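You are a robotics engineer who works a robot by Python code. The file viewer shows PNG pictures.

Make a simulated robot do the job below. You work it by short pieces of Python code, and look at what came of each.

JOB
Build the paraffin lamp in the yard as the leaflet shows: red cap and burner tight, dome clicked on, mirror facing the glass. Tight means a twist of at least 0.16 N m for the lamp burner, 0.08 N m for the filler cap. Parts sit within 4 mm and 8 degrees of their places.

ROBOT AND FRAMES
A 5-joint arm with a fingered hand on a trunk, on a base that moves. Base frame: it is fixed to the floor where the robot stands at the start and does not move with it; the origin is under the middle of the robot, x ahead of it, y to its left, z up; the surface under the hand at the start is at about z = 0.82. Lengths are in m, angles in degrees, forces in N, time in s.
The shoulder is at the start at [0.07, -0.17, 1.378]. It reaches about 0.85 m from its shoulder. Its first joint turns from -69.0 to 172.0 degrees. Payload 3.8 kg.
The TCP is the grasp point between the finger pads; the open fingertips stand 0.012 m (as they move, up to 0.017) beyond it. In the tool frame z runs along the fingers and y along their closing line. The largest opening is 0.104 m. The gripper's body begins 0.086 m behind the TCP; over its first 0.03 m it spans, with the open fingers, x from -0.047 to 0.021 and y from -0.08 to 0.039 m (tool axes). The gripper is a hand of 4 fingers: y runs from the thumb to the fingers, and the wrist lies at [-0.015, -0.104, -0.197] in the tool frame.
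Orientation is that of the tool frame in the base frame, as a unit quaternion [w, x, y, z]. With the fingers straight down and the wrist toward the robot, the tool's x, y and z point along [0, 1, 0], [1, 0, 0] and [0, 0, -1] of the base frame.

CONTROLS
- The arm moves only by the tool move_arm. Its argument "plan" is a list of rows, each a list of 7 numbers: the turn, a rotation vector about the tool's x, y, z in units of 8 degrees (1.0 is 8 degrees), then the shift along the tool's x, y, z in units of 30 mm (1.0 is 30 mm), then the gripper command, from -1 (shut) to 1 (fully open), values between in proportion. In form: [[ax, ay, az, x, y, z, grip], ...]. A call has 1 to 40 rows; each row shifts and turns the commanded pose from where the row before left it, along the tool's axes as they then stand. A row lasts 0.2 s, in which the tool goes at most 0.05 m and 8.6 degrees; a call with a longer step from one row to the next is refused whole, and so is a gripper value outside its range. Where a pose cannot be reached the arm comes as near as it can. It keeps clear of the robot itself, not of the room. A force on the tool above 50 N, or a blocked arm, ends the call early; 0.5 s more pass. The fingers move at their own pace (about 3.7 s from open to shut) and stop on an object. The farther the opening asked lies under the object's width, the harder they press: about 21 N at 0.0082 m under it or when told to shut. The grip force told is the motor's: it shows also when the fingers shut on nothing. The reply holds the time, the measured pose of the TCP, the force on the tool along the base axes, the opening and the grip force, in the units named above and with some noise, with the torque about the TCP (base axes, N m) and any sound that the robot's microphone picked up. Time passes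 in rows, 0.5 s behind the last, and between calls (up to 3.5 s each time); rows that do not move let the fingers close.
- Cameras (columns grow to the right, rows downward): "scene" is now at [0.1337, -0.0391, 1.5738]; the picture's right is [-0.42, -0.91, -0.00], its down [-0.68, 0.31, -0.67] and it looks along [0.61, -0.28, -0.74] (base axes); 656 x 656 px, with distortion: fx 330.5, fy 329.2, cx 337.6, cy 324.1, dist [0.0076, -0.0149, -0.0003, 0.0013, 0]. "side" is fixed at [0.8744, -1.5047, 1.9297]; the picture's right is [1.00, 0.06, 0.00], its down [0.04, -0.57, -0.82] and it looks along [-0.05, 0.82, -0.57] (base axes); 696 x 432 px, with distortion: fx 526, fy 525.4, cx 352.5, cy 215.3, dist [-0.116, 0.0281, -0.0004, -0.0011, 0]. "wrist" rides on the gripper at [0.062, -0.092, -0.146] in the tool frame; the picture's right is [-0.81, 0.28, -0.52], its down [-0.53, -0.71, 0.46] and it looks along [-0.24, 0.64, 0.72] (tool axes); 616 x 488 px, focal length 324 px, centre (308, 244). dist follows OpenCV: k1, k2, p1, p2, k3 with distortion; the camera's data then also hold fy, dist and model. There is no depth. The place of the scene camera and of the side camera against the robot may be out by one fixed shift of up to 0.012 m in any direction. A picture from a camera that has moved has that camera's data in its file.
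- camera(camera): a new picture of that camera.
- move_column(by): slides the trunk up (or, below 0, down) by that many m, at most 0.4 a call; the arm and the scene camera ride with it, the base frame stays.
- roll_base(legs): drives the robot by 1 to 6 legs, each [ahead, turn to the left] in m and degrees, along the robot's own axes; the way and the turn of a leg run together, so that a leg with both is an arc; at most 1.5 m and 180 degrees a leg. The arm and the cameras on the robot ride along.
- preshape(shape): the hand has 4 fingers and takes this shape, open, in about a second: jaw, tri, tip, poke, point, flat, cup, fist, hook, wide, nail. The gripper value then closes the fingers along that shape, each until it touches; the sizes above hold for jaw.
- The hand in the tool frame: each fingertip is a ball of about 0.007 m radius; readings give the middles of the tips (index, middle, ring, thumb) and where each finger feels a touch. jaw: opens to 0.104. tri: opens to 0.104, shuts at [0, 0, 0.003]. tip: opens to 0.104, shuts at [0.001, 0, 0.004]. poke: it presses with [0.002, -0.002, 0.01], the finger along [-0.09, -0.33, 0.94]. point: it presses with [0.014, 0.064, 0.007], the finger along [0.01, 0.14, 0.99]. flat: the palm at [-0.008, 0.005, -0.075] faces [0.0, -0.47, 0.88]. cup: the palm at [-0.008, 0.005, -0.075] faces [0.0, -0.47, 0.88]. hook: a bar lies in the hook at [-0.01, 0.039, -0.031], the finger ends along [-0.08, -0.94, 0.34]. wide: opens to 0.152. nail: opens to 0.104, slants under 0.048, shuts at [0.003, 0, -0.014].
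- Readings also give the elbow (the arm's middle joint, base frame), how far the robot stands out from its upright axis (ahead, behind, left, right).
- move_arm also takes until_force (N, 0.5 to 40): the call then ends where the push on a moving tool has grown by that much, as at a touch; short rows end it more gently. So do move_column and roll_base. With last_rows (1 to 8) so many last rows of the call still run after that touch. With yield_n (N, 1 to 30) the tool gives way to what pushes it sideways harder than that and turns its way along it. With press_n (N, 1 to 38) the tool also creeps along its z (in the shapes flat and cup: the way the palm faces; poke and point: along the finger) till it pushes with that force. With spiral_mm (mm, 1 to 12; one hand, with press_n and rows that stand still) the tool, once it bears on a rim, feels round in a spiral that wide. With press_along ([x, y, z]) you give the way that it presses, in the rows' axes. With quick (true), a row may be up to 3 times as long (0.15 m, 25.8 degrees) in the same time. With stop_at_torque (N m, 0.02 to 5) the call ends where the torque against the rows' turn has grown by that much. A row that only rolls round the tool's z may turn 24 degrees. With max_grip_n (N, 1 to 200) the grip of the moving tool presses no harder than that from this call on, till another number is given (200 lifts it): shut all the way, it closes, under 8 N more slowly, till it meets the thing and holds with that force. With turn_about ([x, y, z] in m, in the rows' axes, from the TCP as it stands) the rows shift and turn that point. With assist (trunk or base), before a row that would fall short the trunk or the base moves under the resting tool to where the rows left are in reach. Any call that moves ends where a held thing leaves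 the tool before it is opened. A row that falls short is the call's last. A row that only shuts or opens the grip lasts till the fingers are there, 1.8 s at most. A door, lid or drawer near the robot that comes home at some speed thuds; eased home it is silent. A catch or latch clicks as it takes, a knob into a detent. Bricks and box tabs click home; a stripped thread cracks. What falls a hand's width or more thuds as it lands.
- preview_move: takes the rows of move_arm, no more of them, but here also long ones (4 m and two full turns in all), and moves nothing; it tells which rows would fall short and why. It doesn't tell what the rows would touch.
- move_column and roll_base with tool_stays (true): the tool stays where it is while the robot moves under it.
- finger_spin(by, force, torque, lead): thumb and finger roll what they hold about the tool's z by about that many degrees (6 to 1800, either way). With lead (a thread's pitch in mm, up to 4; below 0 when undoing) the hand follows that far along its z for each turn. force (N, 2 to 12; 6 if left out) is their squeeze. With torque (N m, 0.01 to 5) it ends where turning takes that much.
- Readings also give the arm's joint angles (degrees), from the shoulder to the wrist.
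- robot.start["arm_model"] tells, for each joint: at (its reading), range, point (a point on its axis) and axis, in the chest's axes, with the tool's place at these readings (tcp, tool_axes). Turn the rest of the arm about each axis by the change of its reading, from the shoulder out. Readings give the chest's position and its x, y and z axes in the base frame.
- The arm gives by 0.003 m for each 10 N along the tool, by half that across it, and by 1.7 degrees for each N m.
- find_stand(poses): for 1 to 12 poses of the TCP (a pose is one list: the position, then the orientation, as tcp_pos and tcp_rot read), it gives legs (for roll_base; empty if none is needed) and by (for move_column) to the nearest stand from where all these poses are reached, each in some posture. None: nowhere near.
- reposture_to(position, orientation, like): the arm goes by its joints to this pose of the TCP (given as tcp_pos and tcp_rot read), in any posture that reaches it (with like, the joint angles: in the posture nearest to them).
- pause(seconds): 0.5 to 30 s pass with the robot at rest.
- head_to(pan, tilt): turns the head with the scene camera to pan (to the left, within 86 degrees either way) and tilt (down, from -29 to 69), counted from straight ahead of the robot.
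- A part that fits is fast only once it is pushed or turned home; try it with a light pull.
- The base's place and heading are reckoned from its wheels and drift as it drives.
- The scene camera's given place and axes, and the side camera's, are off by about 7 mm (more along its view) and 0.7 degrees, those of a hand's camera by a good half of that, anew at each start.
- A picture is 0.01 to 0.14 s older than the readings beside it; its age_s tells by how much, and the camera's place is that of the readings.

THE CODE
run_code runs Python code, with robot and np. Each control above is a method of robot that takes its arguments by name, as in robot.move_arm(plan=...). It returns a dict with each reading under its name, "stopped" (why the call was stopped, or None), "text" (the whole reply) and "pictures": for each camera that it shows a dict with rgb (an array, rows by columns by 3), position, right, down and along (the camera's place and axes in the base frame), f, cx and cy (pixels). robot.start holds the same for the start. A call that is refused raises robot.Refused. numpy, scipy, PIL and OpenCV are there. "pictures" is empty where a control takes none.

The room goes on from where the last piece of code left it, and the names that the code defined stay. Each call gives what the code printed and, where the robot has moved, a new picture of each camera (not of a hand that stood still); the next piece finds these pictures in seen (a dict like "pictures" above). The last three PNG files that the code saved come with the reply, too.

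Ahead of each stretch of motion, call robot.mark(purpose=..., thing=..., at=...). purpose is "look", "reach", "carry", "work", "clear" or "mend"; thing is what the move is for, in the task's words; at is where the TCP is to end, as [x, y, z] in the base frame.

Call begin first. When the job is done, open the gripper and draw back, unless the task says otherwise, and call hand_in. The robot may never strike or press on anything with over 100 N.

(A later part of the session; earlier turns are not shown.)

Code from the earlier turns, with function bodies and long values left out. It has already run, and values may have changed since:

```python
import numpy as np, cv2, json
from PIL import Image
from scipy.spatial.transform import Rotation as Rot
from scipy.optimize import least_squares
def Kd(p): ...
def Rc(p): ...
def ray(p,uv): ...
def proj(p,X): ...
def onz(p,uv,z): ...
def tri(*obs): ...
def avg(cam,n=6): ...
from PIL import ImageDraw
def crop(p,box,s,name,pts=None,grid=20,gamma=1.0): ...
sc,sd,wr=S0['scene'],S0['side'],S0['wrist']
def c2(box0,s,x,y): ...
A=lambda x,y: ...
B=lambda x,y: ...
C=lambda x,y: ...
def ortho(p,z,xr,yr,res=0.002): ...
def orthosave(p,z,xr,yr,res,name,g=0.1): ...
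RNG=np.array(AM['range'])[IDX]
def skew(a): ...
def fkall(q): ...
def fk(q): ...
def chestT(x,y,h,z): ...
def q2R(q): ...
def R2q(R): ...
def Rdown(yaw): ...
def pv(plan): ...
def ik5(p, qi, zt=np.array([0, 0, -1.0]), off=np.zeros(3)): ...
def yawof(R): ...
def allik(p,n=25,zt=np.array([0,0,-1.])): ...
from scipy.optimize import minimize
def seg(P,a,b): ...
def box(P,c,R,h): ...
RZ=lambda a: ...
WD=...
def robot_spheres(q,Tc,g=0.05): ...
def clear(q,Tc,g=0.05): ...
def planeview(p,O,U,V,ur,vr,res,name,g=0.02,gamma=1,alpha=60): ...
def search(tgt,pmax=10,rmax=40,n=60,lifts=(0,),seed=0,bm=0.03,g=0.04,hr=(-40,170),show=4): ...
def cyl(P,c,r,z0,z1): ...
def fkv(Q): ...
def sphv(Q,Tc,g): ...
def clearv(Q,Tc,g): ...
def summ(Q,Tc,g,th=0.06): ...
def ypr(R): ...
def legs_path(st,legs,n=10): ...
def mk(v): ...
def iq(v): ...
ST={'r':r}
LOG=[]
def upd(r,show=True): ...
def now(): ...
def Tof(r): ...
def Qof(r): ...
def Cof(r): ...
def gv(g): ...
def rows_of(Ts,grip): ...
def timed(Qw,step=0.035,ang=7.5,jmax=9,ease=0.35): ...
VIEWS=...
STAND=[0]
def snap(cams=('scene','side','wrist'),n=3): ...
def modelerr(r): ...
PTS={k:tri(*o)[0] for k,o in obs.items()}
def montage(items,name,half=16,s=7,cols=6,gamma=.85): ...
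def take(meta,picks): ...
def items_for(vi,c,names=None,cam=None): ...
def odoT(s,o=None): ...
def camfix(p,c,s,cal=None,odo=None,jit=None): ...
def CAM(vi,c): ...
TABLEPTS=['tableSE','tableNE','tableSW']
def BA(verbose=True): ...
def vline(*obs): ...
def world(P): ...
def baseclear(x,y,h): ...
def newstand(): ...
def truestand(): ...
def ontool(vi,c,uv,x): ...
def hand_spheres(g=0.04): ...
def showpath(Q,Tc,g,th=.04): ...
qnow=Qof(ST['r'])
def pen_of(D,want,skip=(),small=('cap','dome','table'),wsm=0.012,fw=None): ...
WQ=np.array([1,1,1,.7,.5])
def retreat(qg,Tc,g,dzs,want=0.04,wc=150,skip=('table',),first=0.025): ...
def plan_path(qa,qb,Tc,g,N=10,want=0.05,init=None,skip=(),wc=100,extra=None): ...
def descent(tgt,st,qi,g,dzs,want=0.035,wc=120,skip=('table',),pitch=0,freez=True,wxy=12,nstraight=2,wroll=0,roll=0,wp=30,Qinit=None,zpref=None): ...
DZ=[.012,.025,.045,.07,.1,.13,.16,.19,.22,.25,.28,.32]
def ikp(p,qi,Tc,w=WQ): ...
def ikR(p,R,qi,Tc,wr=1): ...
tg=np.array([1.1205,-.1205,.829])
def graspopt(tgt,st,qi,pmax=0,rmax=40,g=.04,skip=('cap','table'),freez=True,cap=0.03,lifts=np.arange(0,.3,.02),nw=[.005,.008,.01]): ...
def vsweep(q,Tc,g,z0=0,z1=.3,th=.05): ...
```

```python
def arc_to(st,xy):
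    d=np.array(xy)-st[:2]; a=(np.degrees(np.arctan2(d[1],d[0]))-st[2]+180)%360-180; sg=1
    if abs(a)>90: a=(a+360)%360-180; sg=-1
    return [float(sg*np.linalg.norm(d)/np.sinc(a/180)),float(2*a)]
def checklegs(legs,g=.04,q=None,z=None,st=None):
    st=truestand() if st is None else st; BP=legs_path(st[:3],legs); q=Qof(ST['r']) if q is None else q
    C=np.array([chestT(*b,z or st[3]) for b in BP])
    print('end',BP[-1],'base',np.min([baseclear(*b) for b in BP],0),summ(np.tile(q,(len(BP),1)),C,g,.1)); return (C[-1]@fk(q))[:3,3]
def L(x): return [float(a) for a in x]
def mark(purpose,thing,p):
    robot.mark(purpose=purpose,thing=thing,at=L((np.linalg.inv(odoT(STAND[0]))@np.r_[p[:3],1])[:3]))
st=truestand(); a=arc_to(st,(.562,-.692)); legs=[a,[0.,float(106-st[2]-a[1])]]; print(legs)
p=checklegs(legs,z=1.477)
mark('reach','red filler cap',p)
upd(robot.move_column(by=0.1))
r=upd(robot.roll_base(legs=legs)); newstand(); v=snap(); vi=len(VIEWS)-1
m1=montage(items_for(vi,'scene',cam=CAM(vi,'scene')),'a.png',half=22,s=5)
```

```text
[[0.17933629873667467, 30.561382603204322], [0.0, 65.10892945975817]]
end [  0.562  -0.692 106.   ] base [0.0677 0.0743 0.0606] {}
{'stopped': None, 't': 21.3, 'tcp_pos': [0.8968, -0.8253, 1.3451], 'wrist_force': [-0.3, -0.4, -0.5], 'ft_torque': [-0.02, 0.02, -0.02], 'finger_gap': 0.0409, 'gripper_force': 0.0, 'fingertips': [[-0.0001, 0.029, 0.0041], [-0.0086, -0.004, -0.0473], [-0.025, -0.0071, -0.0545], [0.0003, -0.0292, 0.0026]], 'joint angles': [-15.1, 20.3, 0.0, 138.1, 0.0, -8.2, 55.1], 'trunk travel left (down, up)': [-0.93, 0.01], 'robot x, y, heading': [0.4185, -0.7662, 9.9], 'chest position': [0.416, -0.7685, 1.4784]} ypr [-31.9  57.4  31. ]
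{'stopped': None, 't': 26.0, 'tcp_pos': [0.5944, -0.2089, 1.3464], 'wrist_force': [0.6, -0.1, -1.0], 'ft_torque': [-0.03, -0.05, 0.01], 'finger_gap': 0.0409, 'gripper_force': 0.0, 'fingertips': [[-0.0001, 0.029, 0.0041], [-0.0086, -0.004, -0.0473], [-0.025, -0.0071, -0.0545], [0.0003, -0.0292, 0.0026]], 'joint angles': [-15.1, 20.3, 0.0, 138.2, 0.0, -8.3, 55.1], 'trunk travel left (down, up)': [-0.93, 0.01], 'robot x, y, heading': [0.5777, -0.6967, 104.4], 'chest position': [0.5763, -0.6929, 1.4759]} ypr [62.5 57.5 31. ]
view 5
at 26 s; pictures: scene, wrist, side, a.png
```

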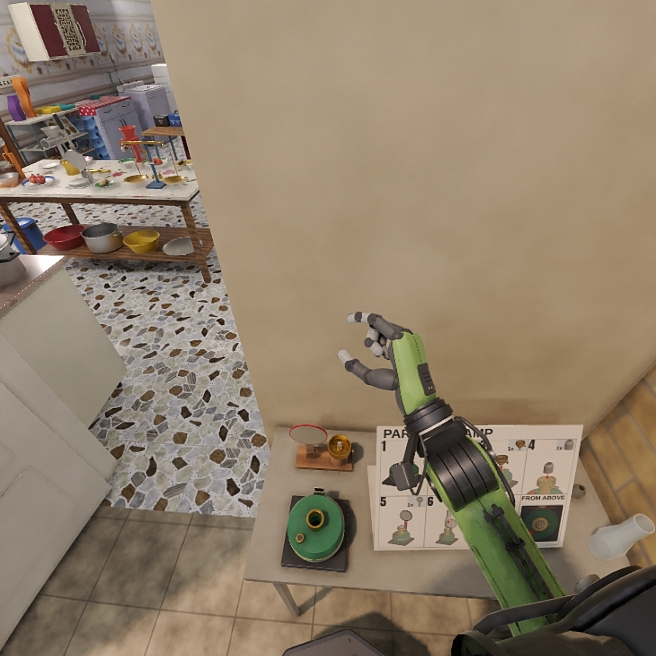

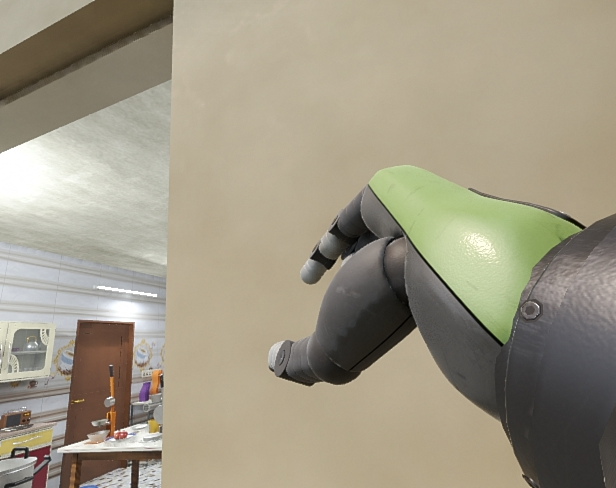

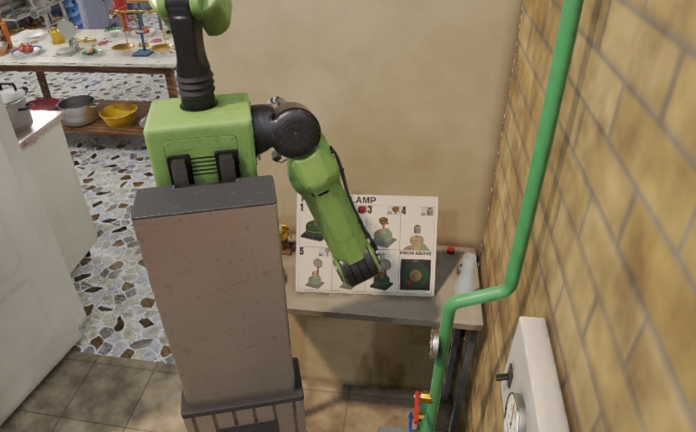

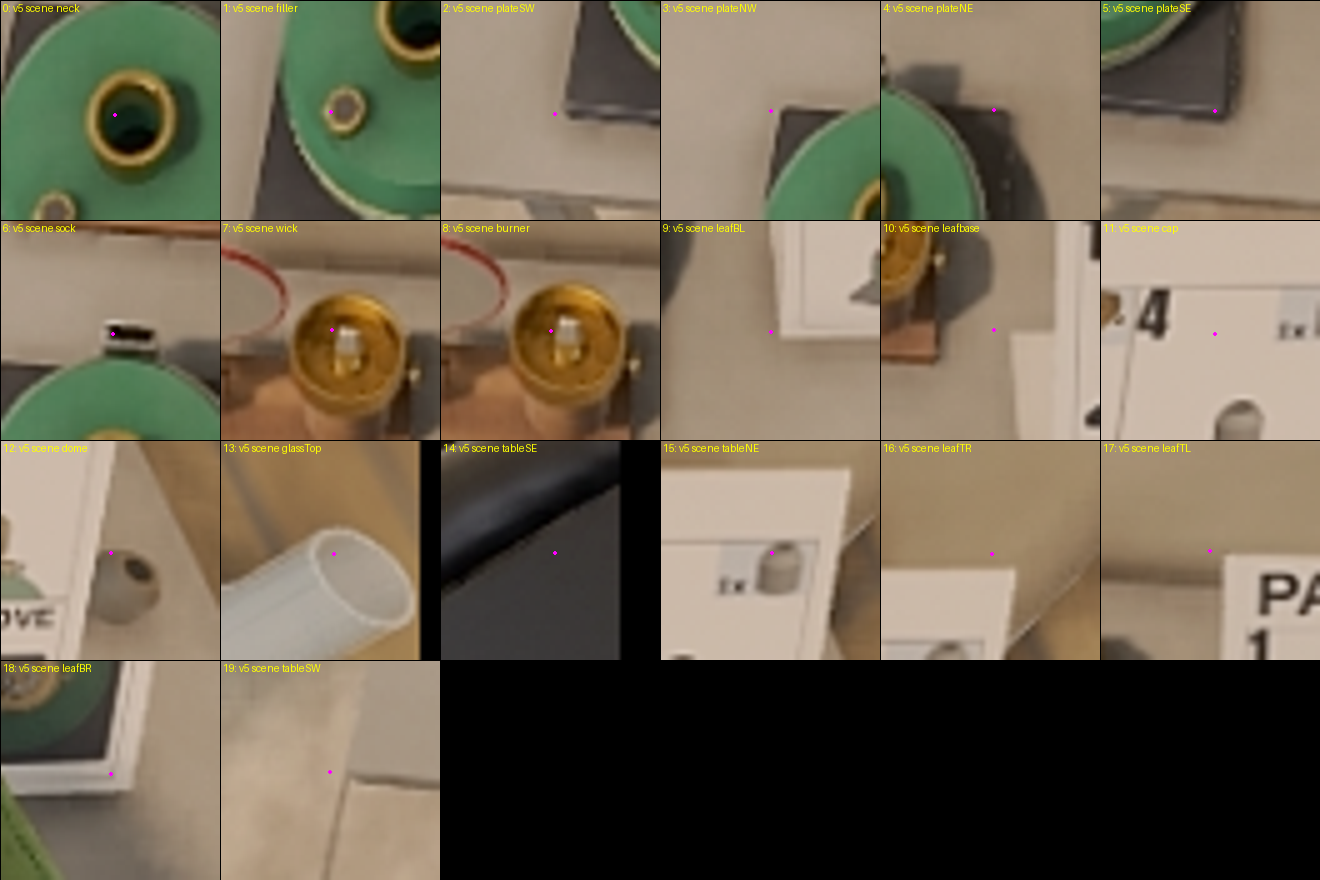

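```python
take(m1,{0:(131,118),1:(344,109),2:(566,117),3:(783,108),4:(1009,112),5:(1228,116),6:(131,333),7:(347,332),8:(567,336),9:(781,336),10:(1010,334),12:(138,569),13:(362,576),16:(1016,570),17:(1224,556),18:(131,791),19:(348,773)})
BA(['cap','dome','glassTop','leafTR','leafBR','leafBL','neck','filler','sock'])
def chest(r=None):
    r=r or ST['r']; O=odoT(STAND[0]); T=O@Tof(r); C=O@Cof(r); h=np.degrees(np.arctan2(C[1,0],C[0,0]))
    same=[l for l in LOG if l.get('robot x, y, heading',[9])[:2]==r['robot x, y, heading'][:2]]
    h=np.mean([np.degrees(np.arctan2(*(O@Cof(l))[[1,0],0])) for l in same])
    ps=[(O@Tof(l))[:3,3]-RZ(h)@fk(Qof(l))[:3,3] for l in same]
    zs=[p[2] for p,l in zip(ps,same) if abs(l['chest position'][2]-r['chest position'][2])<.005 and l['trunk travel left (down, up)']==r['trunk travel left (down, up)']]
    return chestT(*np.median(ps,0)[:2],h,np.median(zs[-3:]))
def truestand():
    T=chest(); return np.array([T[0,3],T[1,3],np.degrees(np.arctan2(T[1,0],T[0,0])),T[2,3]])
def Tnow(): return odoT(STAND[0])@Tof(ST['r'])
def sync():
    WD['TR']=PTS['leafTR'].copy(); WD['BR']=PTS['leafBR'].copy(); WD['BL']=PTS['leafBL'].copy()
    for k,p in(('glass','glassTop'),('dome','dome'),('cap','cap')):
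        if WD.get(k) is not None: WD[k]=PTS[p][:2].copy()
    WD['zt']=float(np.mean([PTS[k][2] for k in TABLEPTS]))
sync(); st=truestand(); print(st,WD['zt'])
tg=np.r_[WD['cap'],WD['zt']+.0125]
c,qg,Tcg,e=graspopt(tg,(*st[:3],1.2),[-42,85,55,30,38],pmax=4); print(round(c,4),Tcg[2,3],qg.round(0),ypr(Tcg@fk(qg)),vsweep(qg,Tcg,.04))
for off in ([-.005,-.008,.03],[0,-.015,.035],[0,-.025,.04]):
    c,qp,Tcp,e=graspopt(tg+off,(*st[:3],Tcg[2,3]),qg,pmax=12,freez=False,nw=[0,0,0]); print(off,round(c,4),qp.round(0),ypr(Tcp@fk(qp)),vsweep(qp,Tcp,.04))
```

```text
scene [ 0.4  7.7 -7.3] [ 0.05  0.32 -0.17] +- [1.3 3.  2.8] [0.06 0.08 0.07]
side [ 4.3 -1.2 -3.9] [-0.53 -0.08 -0.24] +- [4.2 4.5 5.6] [0.14 0.14 0.09]
wrist [ 3.2 -2.3 -8.2] [ 0.16 -0.04  0.21] +- [1.  0.8 0.9] [0.09 0.09 0.07]
shift [ 2.4 -4.2  2.5] [] +- [1.5 1.4 3.9] []
odo 1 [-15.9   1. ] 0.31 +- [1.8 2.8 2.2]
odo 2 [-17.2   2.3] 1.03 +- [2.  2.3 1.5]
neck [ 0.502  -0.3175  0.9198] [1.1 1.1 1.3]
filler [ 0.4721 -0.3501  0.9045] [1.  1.2 1.6]
sock [ 0.5057 -0.2508  0.8954] [1.1 1.  1.4]
leafBL [ 0.6318 -0.3503  0.8228] [1.3 1.2 1.6]
cap [ 1.1194 -0.1202  0.8325] [3.  1.6 2.2]
dome [ 1.1429 -0.2247  0.8523] [2.8 1.6 2.1]
glassTop [ 1.1385 -0.3452  0.983 ] [2.6 1.5 1.5]
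leafTR [ 1.0494 -0.1918  1.0842] [2.4 1.3 1.3]
leafBR [ 1.0523 -0.3432  0.823 ] [2.4 1.6 1.9]
rms 0.47 [(0, 'side', 'gauge', array([ 0.3, -1.1]))]
[  0.5588  -0.6905 105.4855   1.4784] 0.8161373035704251
0.0152 1.1923228901878142 [-42.  88.  63.  24.  36.] [142.4  -3.4 -37.5] {'leaf': (0.015, 18, 4), 'nwall': (0.015, 0, 17), 'ewall': (0.045, 0, 0), 'glass': (0.015, 0, 38), 'dome': (0.038, 0, 20), 'cap': (0.007, 0, 22), 'table': (0.001, 0, 8)}
[-0.005, -0.008, 0.03] 0.0172 [-50.  97.  55.  43.  42.] [152.8  -6.3 -27.9] {'leaf': (0.017, 14, 4), 'nwall': (0.017, 0, 17), 'ewall': (0.022, 0, 0), 'glass': (0.017, 0, 23), 'cap': (0.017, 0, 8), 'table': (0.029, 0, 8)}
[0, -0.015, 0.035] 0.02 [-55. 102.  51.  48.  44.] [156.2 -10.5 -23.3] {'leaf': (0.02, 14, 4), 'nwall': (0.02, 0, 17), 'ewall': (0.02, 0, 0), 'glass': (0.028, 0, 23), 'cap': (0.017, 0, 8), 'table': (0.032, 0, 8)}
[0, -0.025, 0.04] 0.0206 [-61. 106.  46.  54.  57.] [151.  -12.  -14.3] {'leaf': (0.026, 13, 4), 'nwall': (0.021, 0, 17), 'ewall': (0.021, 0, 0), 'dome': (0.047, 0, 22), 'cap': (0.021, 0, 8), 'table': (0.036, 0, 8)}
at 26 s; pictures: none, as the robot has not moved
```

```python
def qfit(Tc=None):
    Tc=chest() if Tc is None else Tc; T=Tnow()
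    return ikR(T[:3,3],T[:3,:3],Qof(ST['r']),Tc,wr=100)
GRIP=[gv(.042)]
def rows_q(Q,grip=None,Tc=None):
    Tc=chest() if Tc is None else Tc
    Ts=Tc@fkv(Q)[0]; Ts[0]=Tnow(); return rows_of(Ts,GRIP[0] if grip is None else grip)
def run(rows,show=True,check=True,**kw):
    if check:
        t=pv(rows)
        if not t.startswith('every row'): raise RuntimeError(t)
    r=upd(robot.move_arm(plan=rows,**kw),show); GRIP[0]=rows[-1][6]
    if show: print('   map tcp',Tnow()[:3,3],ypr(Tnow()))
    return r
def go(Qw,grip=None,step=.035,ang=7.5,jmax=9,**kw):
    Q=timed(np.r_[[qfit()],np.atleast_2d(Qw)],step,ang,jmax); return run(rows_q(Q,grip),**kw)
c,qp,Tcp,e=graspopt(tg+[0,-.015,.035],(*st[:3],Tcg[2,3]),qg,pmax=12,freez=False,nw=[0,0,0])
Tc=chest(); qn=qfit()
Q,c=plan_path(qn,qp,Tc,.04,N=10,wc=150,want=.05); showpath(Q,Tc,.04,.06)
QQ=timed(Q); print(len(QQ),summ(timed(Q,.005),Tc,.04)); print(pv(rows_q(QQ)))
```

```text
[-15.  20. 138.  -8.  55.] [ 0.568 -0.206  1.346] [63.6 57.5 31. ] {}
[-17.  30. 132.   2.  48.] [ 0.582 -0.199  1.309] [89.2 68.5 15.4] {}
[-19.  40. 125.  12.  40.] [ 0.604 -0.193  1.275] [133.7  70.7   0.6] {}
[-21.  50. 118.  22.  34.] [ 0.635 -0.188  1.244] [165.8  63.2 -12.8] {}
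[-24.  59. 111.  31.  28.] [ 0.674 -0.184  1.216] [-179.5   52.4  -24. ] {}
[-28.  68. 103.  39.  23.] [ 0.721 -0.181  1.192] [-172.4   41.6  -32.4] {}
[-31.  76.  95.  46.  20.] [ 0.775 -0.176  1.171] [-169.4   31.6  -36.9] {}
[-36.  84.  86.  51.  19.] [ 0.837 -0.17   1.154] [-169.7   22.4  -36.9] {'leaf': (0.056, 22)}
[-42.  91.  76.  55.  22.] [ 0.911 -0.163  1.14 ] [-174.1   13.4  -32.5] {'leaf': (0.05, 22)}
[-48.  96.  65.  54.  29.] [ 1.002 -0.154  1.132] [175.6   3.  -25.5] {'leaf': (0.048, 22), 'nwall': (0.055, 17)}
[-55. 102.  51.  48.  44.] [ 1.119 -0.135  1.15 ] [156.2 -10.5 -23.3] {'nwall': (0.02, 17), 'ewall': (0.02, 0)}
25 {'leaf': (0.048, 100, 22), 'nwall': (0.02, 130, 17), 'ewall': (0.02, 130, 0)}
every row is in reach
at 26 s; pictures: scene, wrist, side
```

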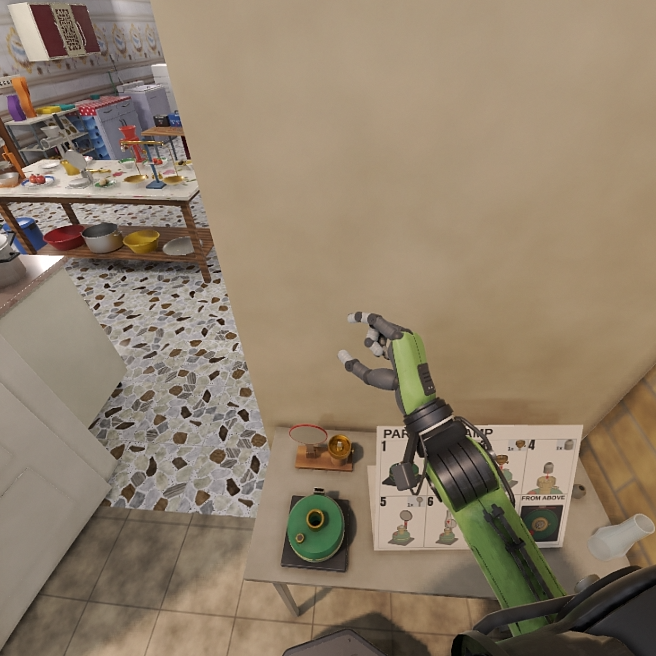

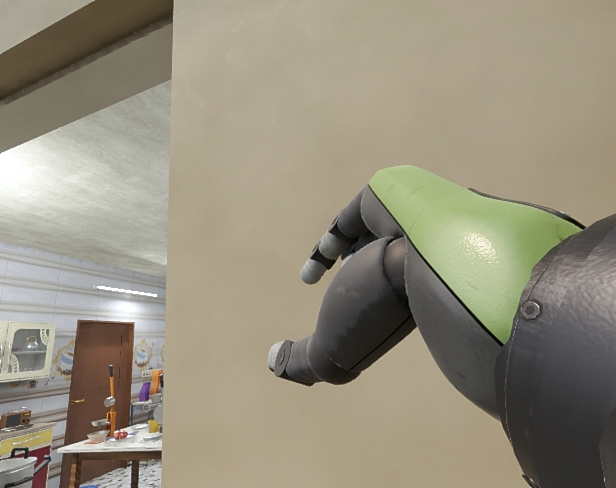

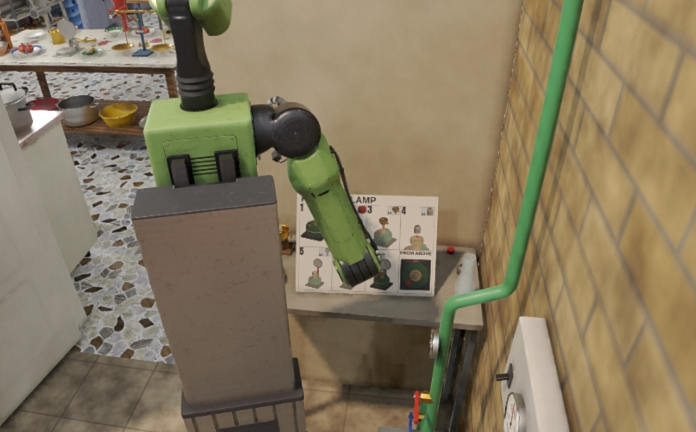

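```python
mark('reach','red filler cap',tg)
upd(robot.head_to(pan=-50,tilt=48),False)
r=go(Q[1:10]); v=snap(); vi=len(VIEWS)-1
def overlay(vi,c,name,box,s,g=.04):
    v=VIEWS[vi]; p=CAM(vi,c); O=odoT(v['stand']); T=O@Tof(v['r']); q=Qof(v['r']); Tc=T@np.linalg.inv(fk(q))
    P,rr,_=sphv(q,Tc,g); P=P[0]; uv=proj(p,P); dep=(P-p['position'])@p['along']
    crop(p,box,s,name,gamma=.8); im=Image.open(name); d=ImageDraw.Draw(im)
    for (u,w),r_,z in zip(uv,rr,dep):
        if z<.1: continue
        X=(u-box[0]+.5)*s;Y=(w-box[1]+.5)*s;R=r_/z*p['f']*s; d.ellipse([X-R,Y-R,X+R,Y+R],outline='cyan')
    im.save(name)
m1=montage(items_for(vi,'wrist',cam=CAM(vi,'wrist'))+items_for(vi,'scene',['neck','filler','leafBL','leafTL','leafTR','leafBR','dome','glassTop','tableSE'],cam=CAM(vi,'scene')),'a.png',half=22,s=5)
overlay(vi,'side','b.png',(380,60,560,300),4)
```

```text
{'stopped': None, 't': 31.9, 'tcp_pos': [1.0316, -0.1663, 1.1296], 'wrist_force': [0.4, 0.5, 0.4], 'ft_torque': [0.0, -0.01, -0.03], 'finger_gap': 0.0409, 'gripper_force': 0.1, 'fingertips': [[-0.0001, 0.029, 0.0041], [-0.0086, -0.004, -0.0473], [-0.025, -0.0071, -0.0545], [0.0003, -0.0292, 0.0026]], 'joint angles': [-48.1, 96.2, 0.0, 64.1, 0.0, 55.3, 29.5], "joints allow a turn about the tool's z of": [0.0, 0.0], 'trunk travel left (down, up)': [-0.93, 0.01], 'robot x, y, heading': [0.5777, -0.6967, 104.3], 'chest position': [0.5772, -0.6926, 1.4762]} ypr [174.5   3.3 -25.4]
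   map tcp [ 1.0047 -0.1559  1.1296] [175.5   3.3 -25.4]
view 6
at 32 s; pictures: scene, wrist, side, a.png, b.png
```

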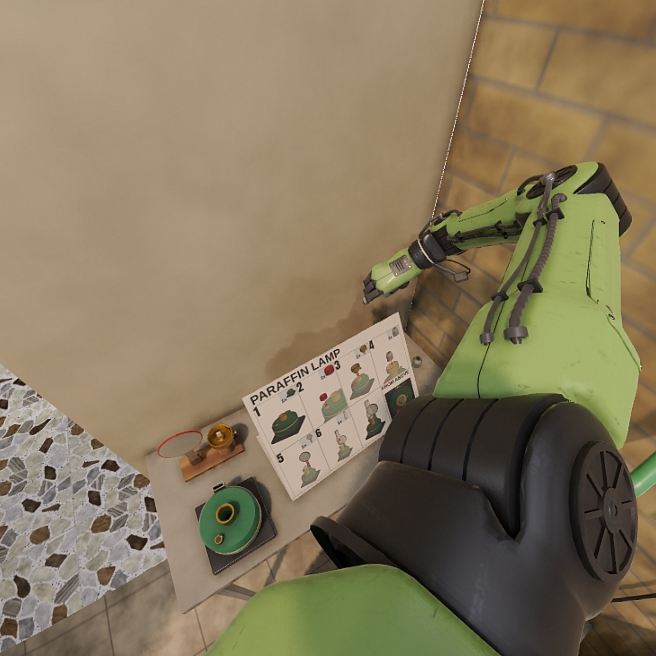

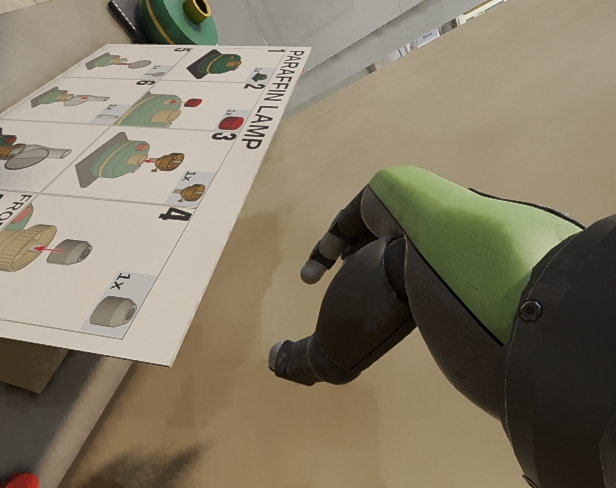

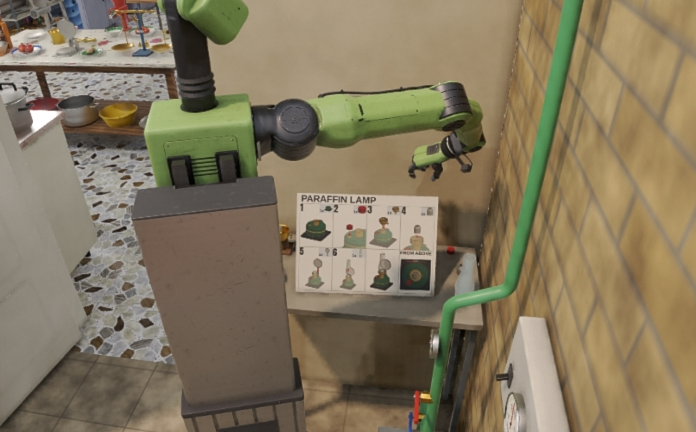

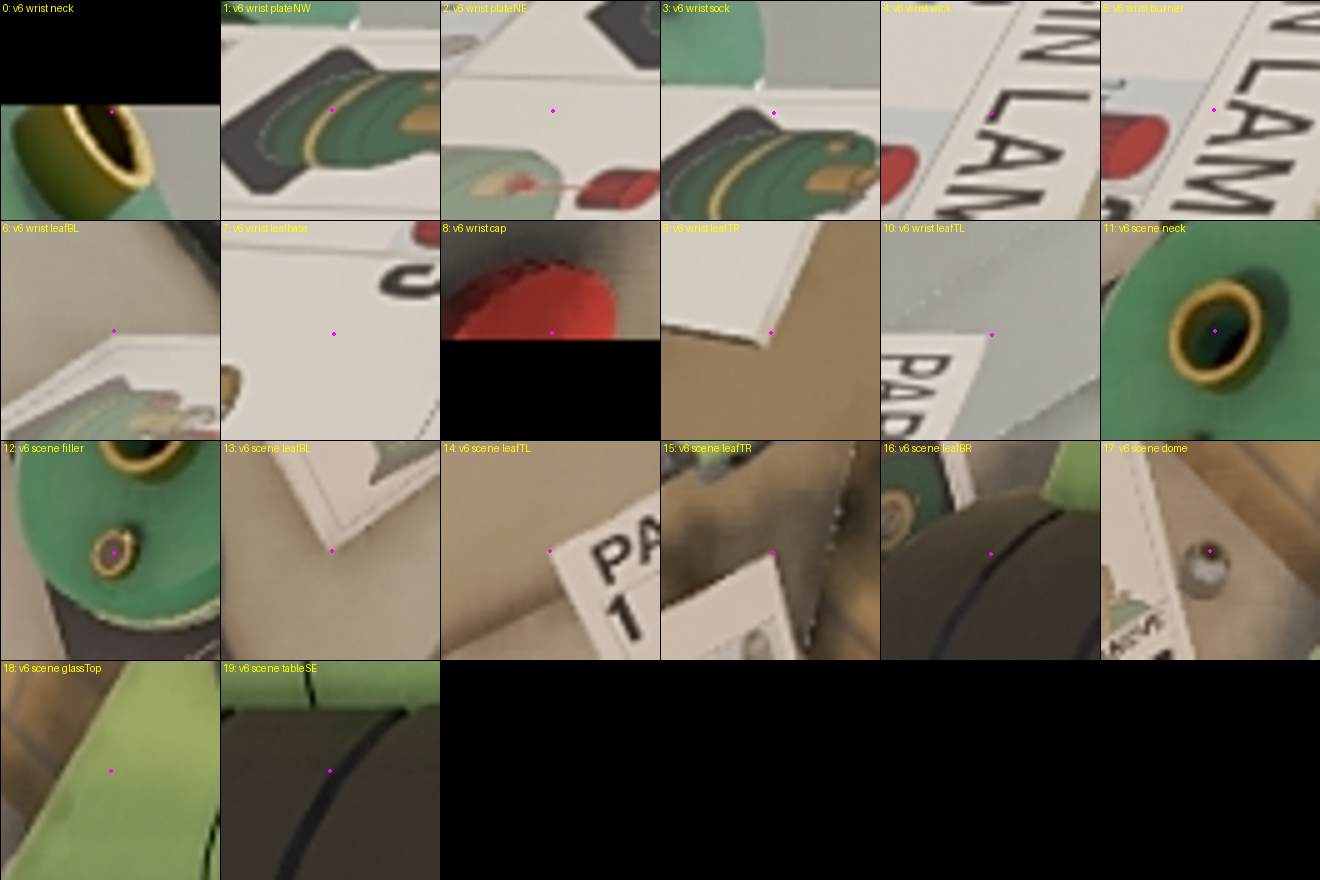

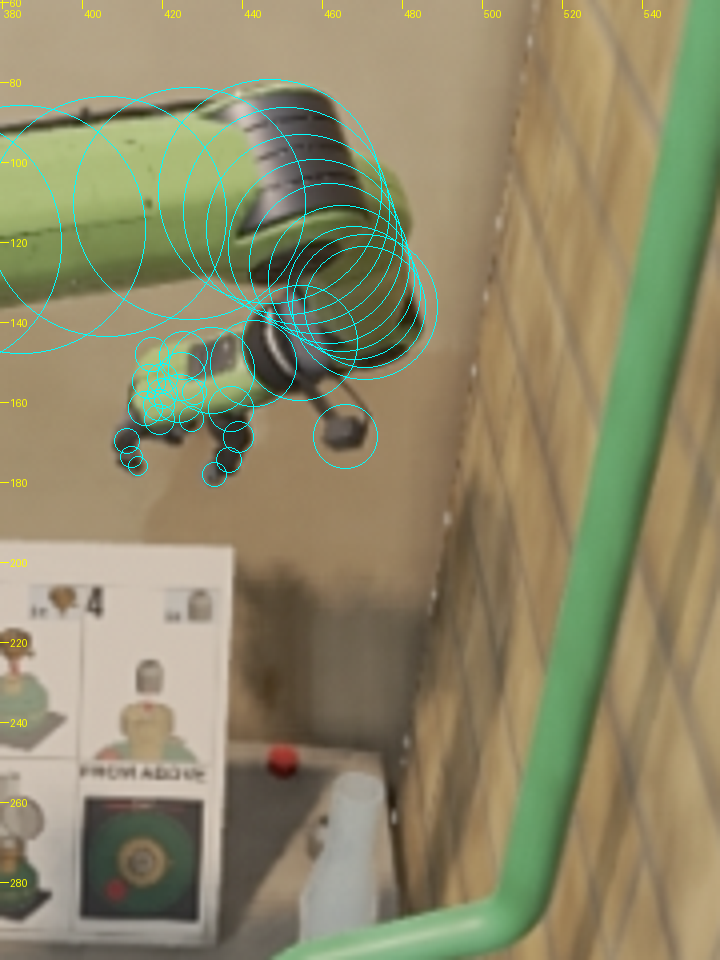

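```python
take(m1,{6:(114,336),9:(765,345),10:(987,335),11:(1215,332),12:(112,553),13:(332,553),14:(550,552),15:(773,553),17:(1208,552)})
BA(['cap','dome','glassTop','leafTR']); sync()
print(summ(timed([qfit(),qp],.005),chest(),.04))
r=go([qp],step=.03); v=snap(); vi=len(VIEWS)-1
m1=montage(items_for(vi,'wrist',['cap','dome','leafTR','leafTL','leafBR','tableNE','glassTop'],cam=CAM(vi,'wrist')),'a.png',half=30,s=5,cols=4)
overlay(vi,'side','b.png',(380,60,560,300),4)
```

```text
scene [ 0.5  7.  -8. ] [ 0.06  0.32 -0.15] +- [1.  2.7 2.6] [0.06 0.07 0.06]
side [ 4.2 -0.9 -6.1] [-0.52 -0.05 -0.24] +- [4.  4.2 4.3] [0.13 0.13 0.08]
wrist [ 3.8 -2.2 -8. ] [ 0.17 -0.07  0.26] +- [0.8 0.7 0.6] [0.07 0.07 0.05]
shift [ 2.4 -4.1  2. ] [] +- [1.1 0.6 3.6] []
odo 1 [-15.7   0.1] 0.3 +- [1.7 2.3 2. ]
odo 2 [-16.7   1.5] 1.03 +- [1.8 1.4 1.2]
cap [ 1.1205 -0.1204  0.8323] [2.4 1.1 2. ]
dome [ 1.1438 -0.225   0.852 ] [2.2 1.1 1.9]
glassTop [ 1.1396 -0.3456  0.9829] [2.  1.  1.3]
leafTR [ 1.0507 -0.192   1.084 ] [1.7 0.7 1.1]
rms 0.45 [(0, 'side', 'gauge', array([ 0.3, -1.1]))]
{'leaf': (0.045, 0, 22), 'nwall': (0.021, 26, 17), 'ewall': (0.019, 26, 0)}
{'stopped': None, 't': 33.6, 'tcp_pos': [1.1457, -0.1452, 1.1518], 'wrist_force': [0.2, -0.7, 0.3], 'ft_torque': [0.0, -0.02, -0.01], 'finger_gap': 0.0409, 'gripper_force': 0.0, 'fingertips': [[-0.0001, 0.029, 0.0041], [-0.0086, -0.004, -0.0473], [-0.025, -0.0071, -0.0545], [0.0003, -0.0292, 0.0026]], 'joint angles': [-55.1, 102.1, 0.0, 51.1, 0.0, 47.5, 43.8], "joints allow a turn about the tool's z of": [0.0, 0.0], 'trunk travel left (down, up)': [-0.93, 0.01], 'robot x, y, heading': [0.5777, -0.6967, 104.3], 'chest position': [0.5777, -0.6938, 1.4798]} ypr [155.2 -10.8 -23.6]
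   map tcp [ 1.1189 -0.1336  1.1518] [156.2 -10.8 -23.6]
view 7
at 34 s; pictures: scene, wrist, side, a.png, b.png
```

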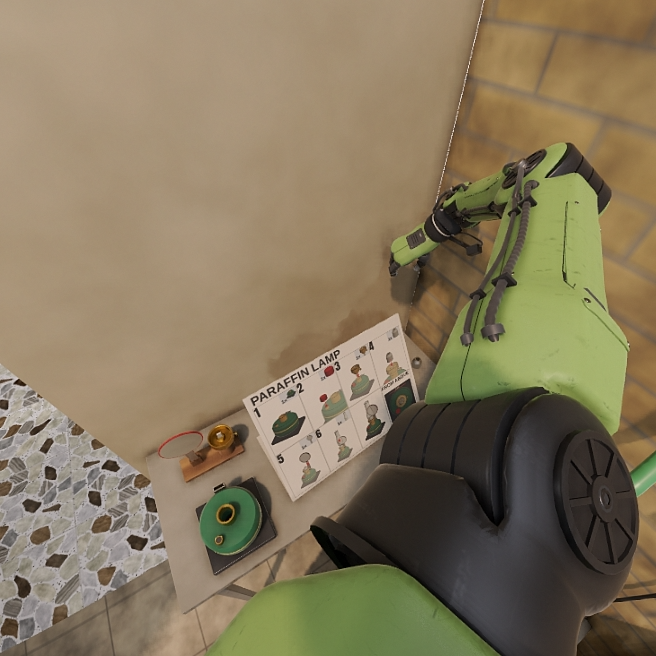

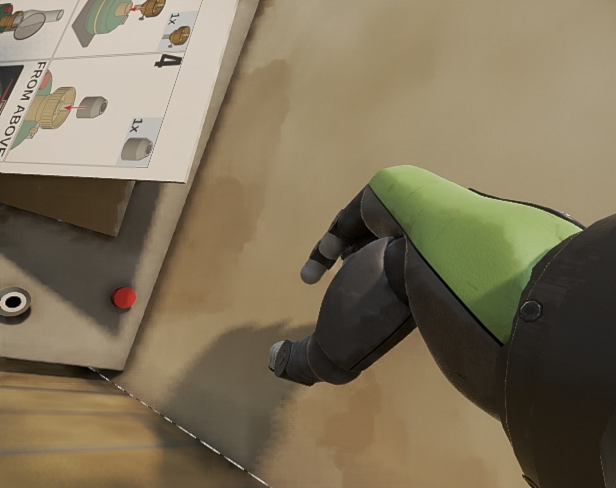

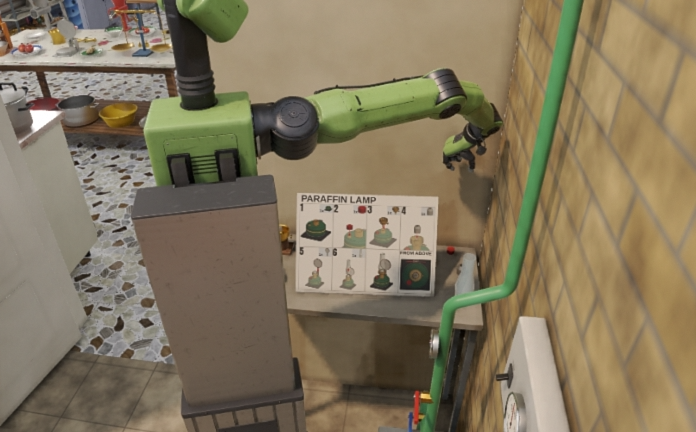

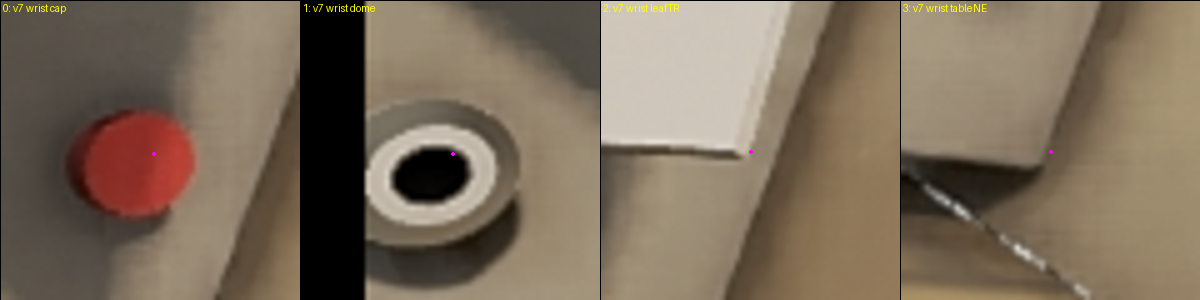

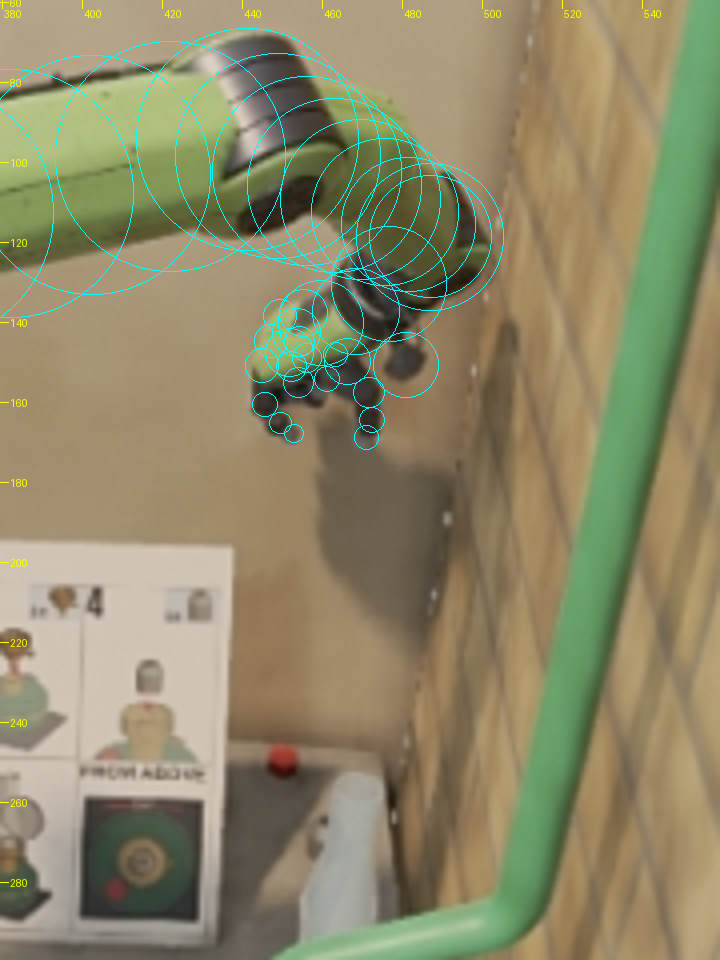

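```python
take(m1,{0:(139,162),1:(431,175),2:(745,154),3:(1040,166)})
BA(['cap','dome','glassTop','leafTR','tableNE']); sync()
p=CAM(7,'wrist'); print('corner',vline((p,(270,488)),(p,(101,374)),(CAM(6,'scene'),(484,3)),(CAM(2,'wrist'),(288.3,239)),(CAM(0,'side'),proj(sd,[1.229,-.06,1.0])[0])))
st=truestand(); tg=np.r_[WD['cap'],WD['zt']+.0125]
c,qg,Tcg,e=graspopt(tg,(*st[:3],1.2),qg,pmax=4,rmax=35,lifts=np.array([0,.02])); print(round(c,4),Tcg[2,3],qg.round(0),ypr(Tcg@fk(qg)),summ(qg,Tcg,.04))
dz=Tcg[2,3]-st[3]; sw=vsweep(qfit(),chest(),.04,dz,0); print(dz,sw)
```

```text
scene [ 0.4  7.9 -8.8] [ 0.11  0.4  -0.1 ] +- [1.  2.7 2.6] [0.06 0.06 0.05]
side [-0.5 -2.6 -4.4] [-0.55  0.06 -0.24] +- [3.5 4.2 4. ] [0.13 0.12 0.08]
wrist [ 3.1 -2.6 -8.1] [0.24 0.04 0.3 ] +- [0.7 0.6 0.5] [0.06 0.06 0.05]
shift [ 3.9 -3.8  1.8] [] +- [0.9 0.6 3.7] []
odo 1 [-17.4   1.7] 0.28 +- [1.6 2.2 2. ]
odo 2 [-18.1   2.6] 1.11 +- [1.7 1.3 1.1]
cap [ 1.1199 -0.1218  0.834 ] [1.9 0.8 1.7]
dome [ 1.1448 -0.225   0.8523] [1.9 0.8 1.6]
glassTop [ 1.1384 -0.3457  0.9844] [1.9 0.9 1.2]
tableNE [ 1.208  -0.0914  0.8179] [2.1 0.8 1.7]
leafTR [ 1.0492 -0.1923  1.0857] [1.6 0.7 0.9]
rms 0.47 [(0, 'side', 'gauge', array([ 0.3, -1.2])), (4, 'side', 'tip0', array([-0.8,  1.3]))]
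corner (array([ 1.2309, -0.0859]), array([ 0.1677, -1.5855,  0.9946, -0.3116,  0.725 ]))
0.0156 1.1875624634858533 [-42.  89.  61.  28.  39.] [142.4  -1.8 -35. ] {'leaf': (0.037, 0, 23), 'nwall': (0.016, 0, 17), 'ewall': (0.037, 0, 0), 'glass': (0.016, 0, 38), 'dome': (0.037, 0, 20), 'cap': (0.007, 0, 22), 'table': (0.001, 0, 8)}
-0.29072094821931516 {'leaf': (0.02, 14, 4), 'nwall': (0.017, 0, 17), 'ewall': (0.023, 0, 0), 'glass': (0.03, 0, 23), 'cap': (0.015, 0, 8), 'table': (0.028, 0, 8)}
at 34 s; pictures: none, as the robot has not moved
```

```python
mark('reach','red filler cap',tg)
r=upd(robot.move_column(by=float(dz),until_force=6)); print(Tnow()[:3,3]); v=snap(); vi=len(VIEWS)-1
m1=montage(items_for(vi,'wrist',['cap','dome','leafTR','leafTL','leafBR','tableNE','glassTop'],cam=CAM(vi,'wrist')),'a.png',half=40,s=5,cols=3)
overlay(vi,'side','b.png',(380,130,560,330),5)
```

```text
{'stopped': None, 't': 52.2, 'tcp_pos': [1.1457, -0.145, 0.86], 'wrist_force': [-0.4, -0.4, 0.0], 'ft_torque': [-0.02, -0.01, -0.02], 'finger_gap': 0.0409, 'gripper_force': 0.2, 'fingertips': [[-0.0001, 0.029, 0.0041], [-0.0086, -0.004, -0.0473], [-0.025, -0.0071, -0.0545], [0.0003, -0.0292, 0.0026]], 'joint angles': [-55.1, 102.0, 0.0, 51.0, 0.0, 47.6, 43.7], 'trunk travel left (down, up)': [-0.639, 0.301], 'robot x, y, heading': [0.5777, -0.6967, 104.3], 'chest position': [0.5759, -0.6924, 1.1891]} ypr [155.2 -10.7 -23.6]
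[ 1.1169 -0.1315  0.86  ]
view 8
at 52 s; pictures: scene, wrist, side, a.png, b.png
```

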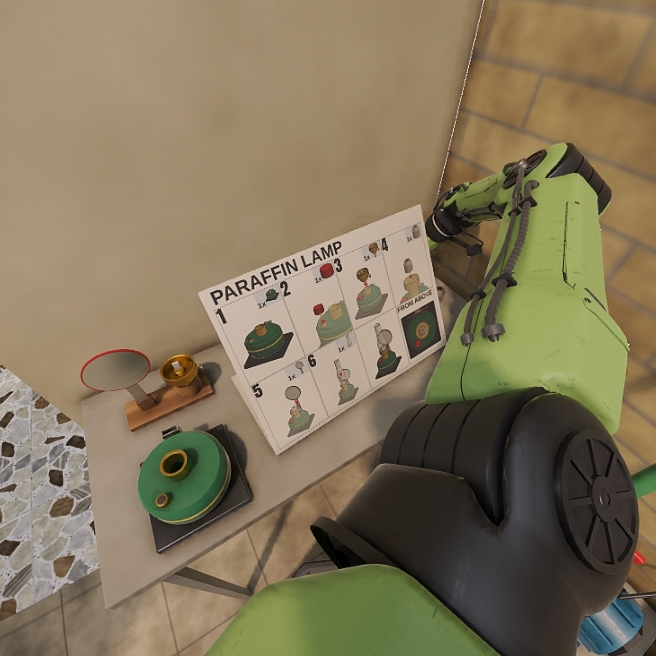

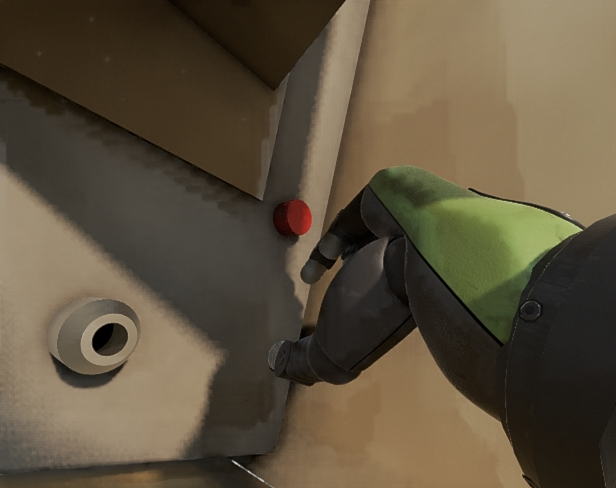

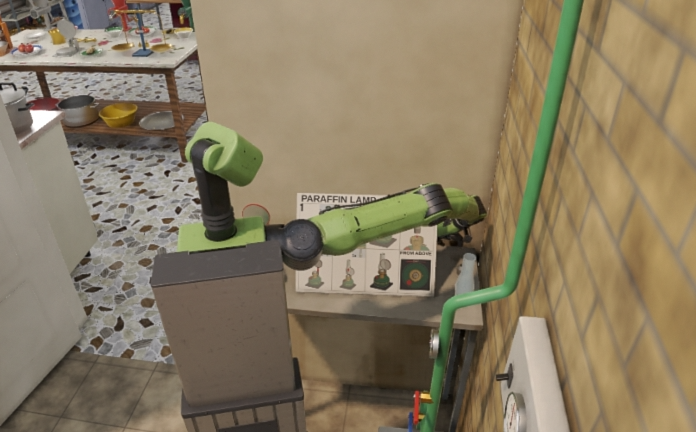

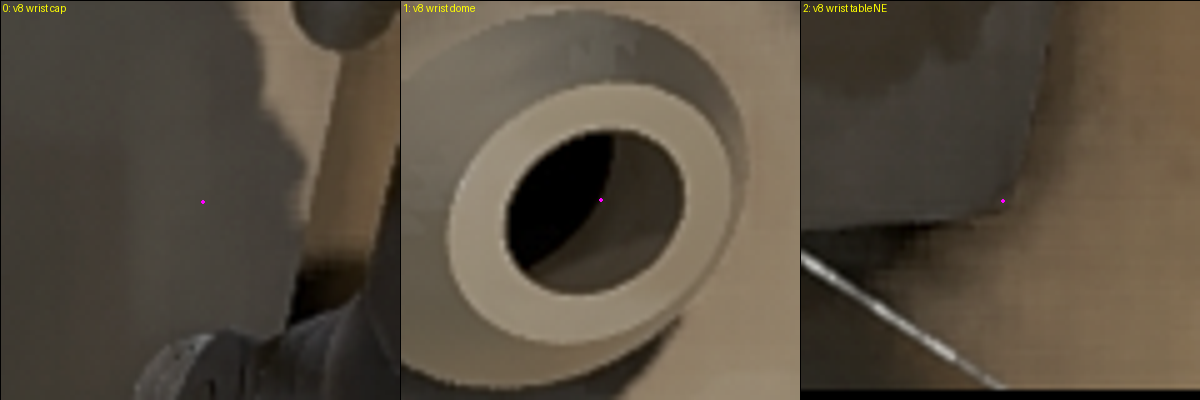

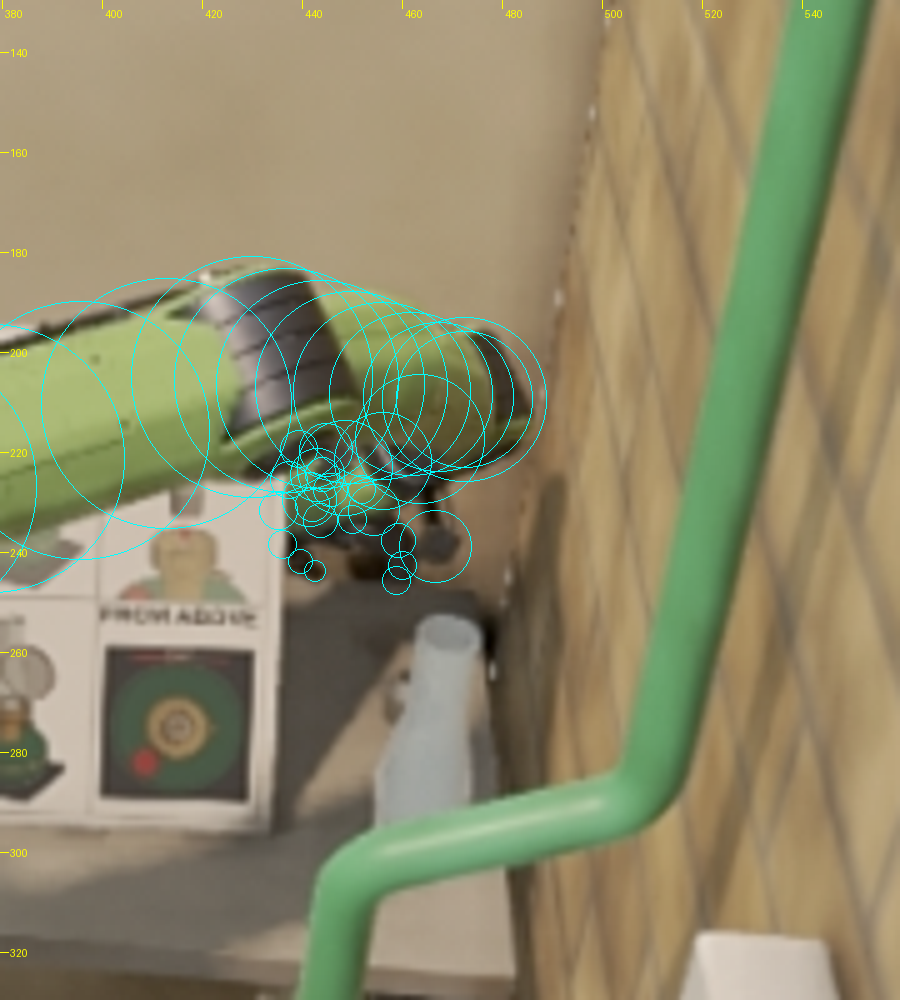

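```python
print(r['text'])
p=CAM(8,'wrist'); print(onz(p,(298,216),.834),onz(p,(262,199),.819),onz(p,(277,89),.819))
w=avg('wrist',6); s_=avg('side',6)
crop(w,(180,60,400,300),5,'a.png',gamma=.6)
crop(s_,(410,215,490,285),12,'b.png',gamma=.6,grid=10)
print(np.abs(w['rgb'].astype(int)-VIEWS[8]['wrist']['rgb']).max())
```

```text
t: 52.2
tcp_pos: [1.1457, -0.145, 0.86]
tcp_rot: [0.224, -0.541, 0.81, 0.035]
wrist_force: [-0.4, -0.4, 0.0]
ft_torque: [-0.02, -0.01, -0.02]
finger_gap: 0.0409
gripper_force: 0.2
shape: tip
fingertips: [[-0.0001, 0.029, 0.0041], [-0.0086, -0.004, -0.0473], [-0.025, -0.0071, -0.0545], [0.0003, -0.0292, 0.0026]]
joint angles: [-55.1, 102.0, 0.0, 51.0, 0.0, 47.6, 43.7]
elbow: [1.0268, -0.4298, 1.2041]
trunk travel left (down, up): [-0.639, 0.301]
robot x, y, heading: [0.5777, -0.6967, 104.3]
stands out: [0.433, 0.272, 0.309, 0.749]
chest position: [0.5759, -0.6924, 1.1891]
chest axes: [[-0.2494, 0.9684, 0.0], [-0.9684, -0.2494, 0.0003], [0.0003, 0.0001, 1.0]]
head pan, tilt: [-49.9, 48.0]
[ 1.0508 -0.1243  0.834 ] [ 1.0452 -0.1473  0.819 ] [ 0.9573 -0.1564  0.819 ]
18
at 52 s; pictures: a.png, b.png
```

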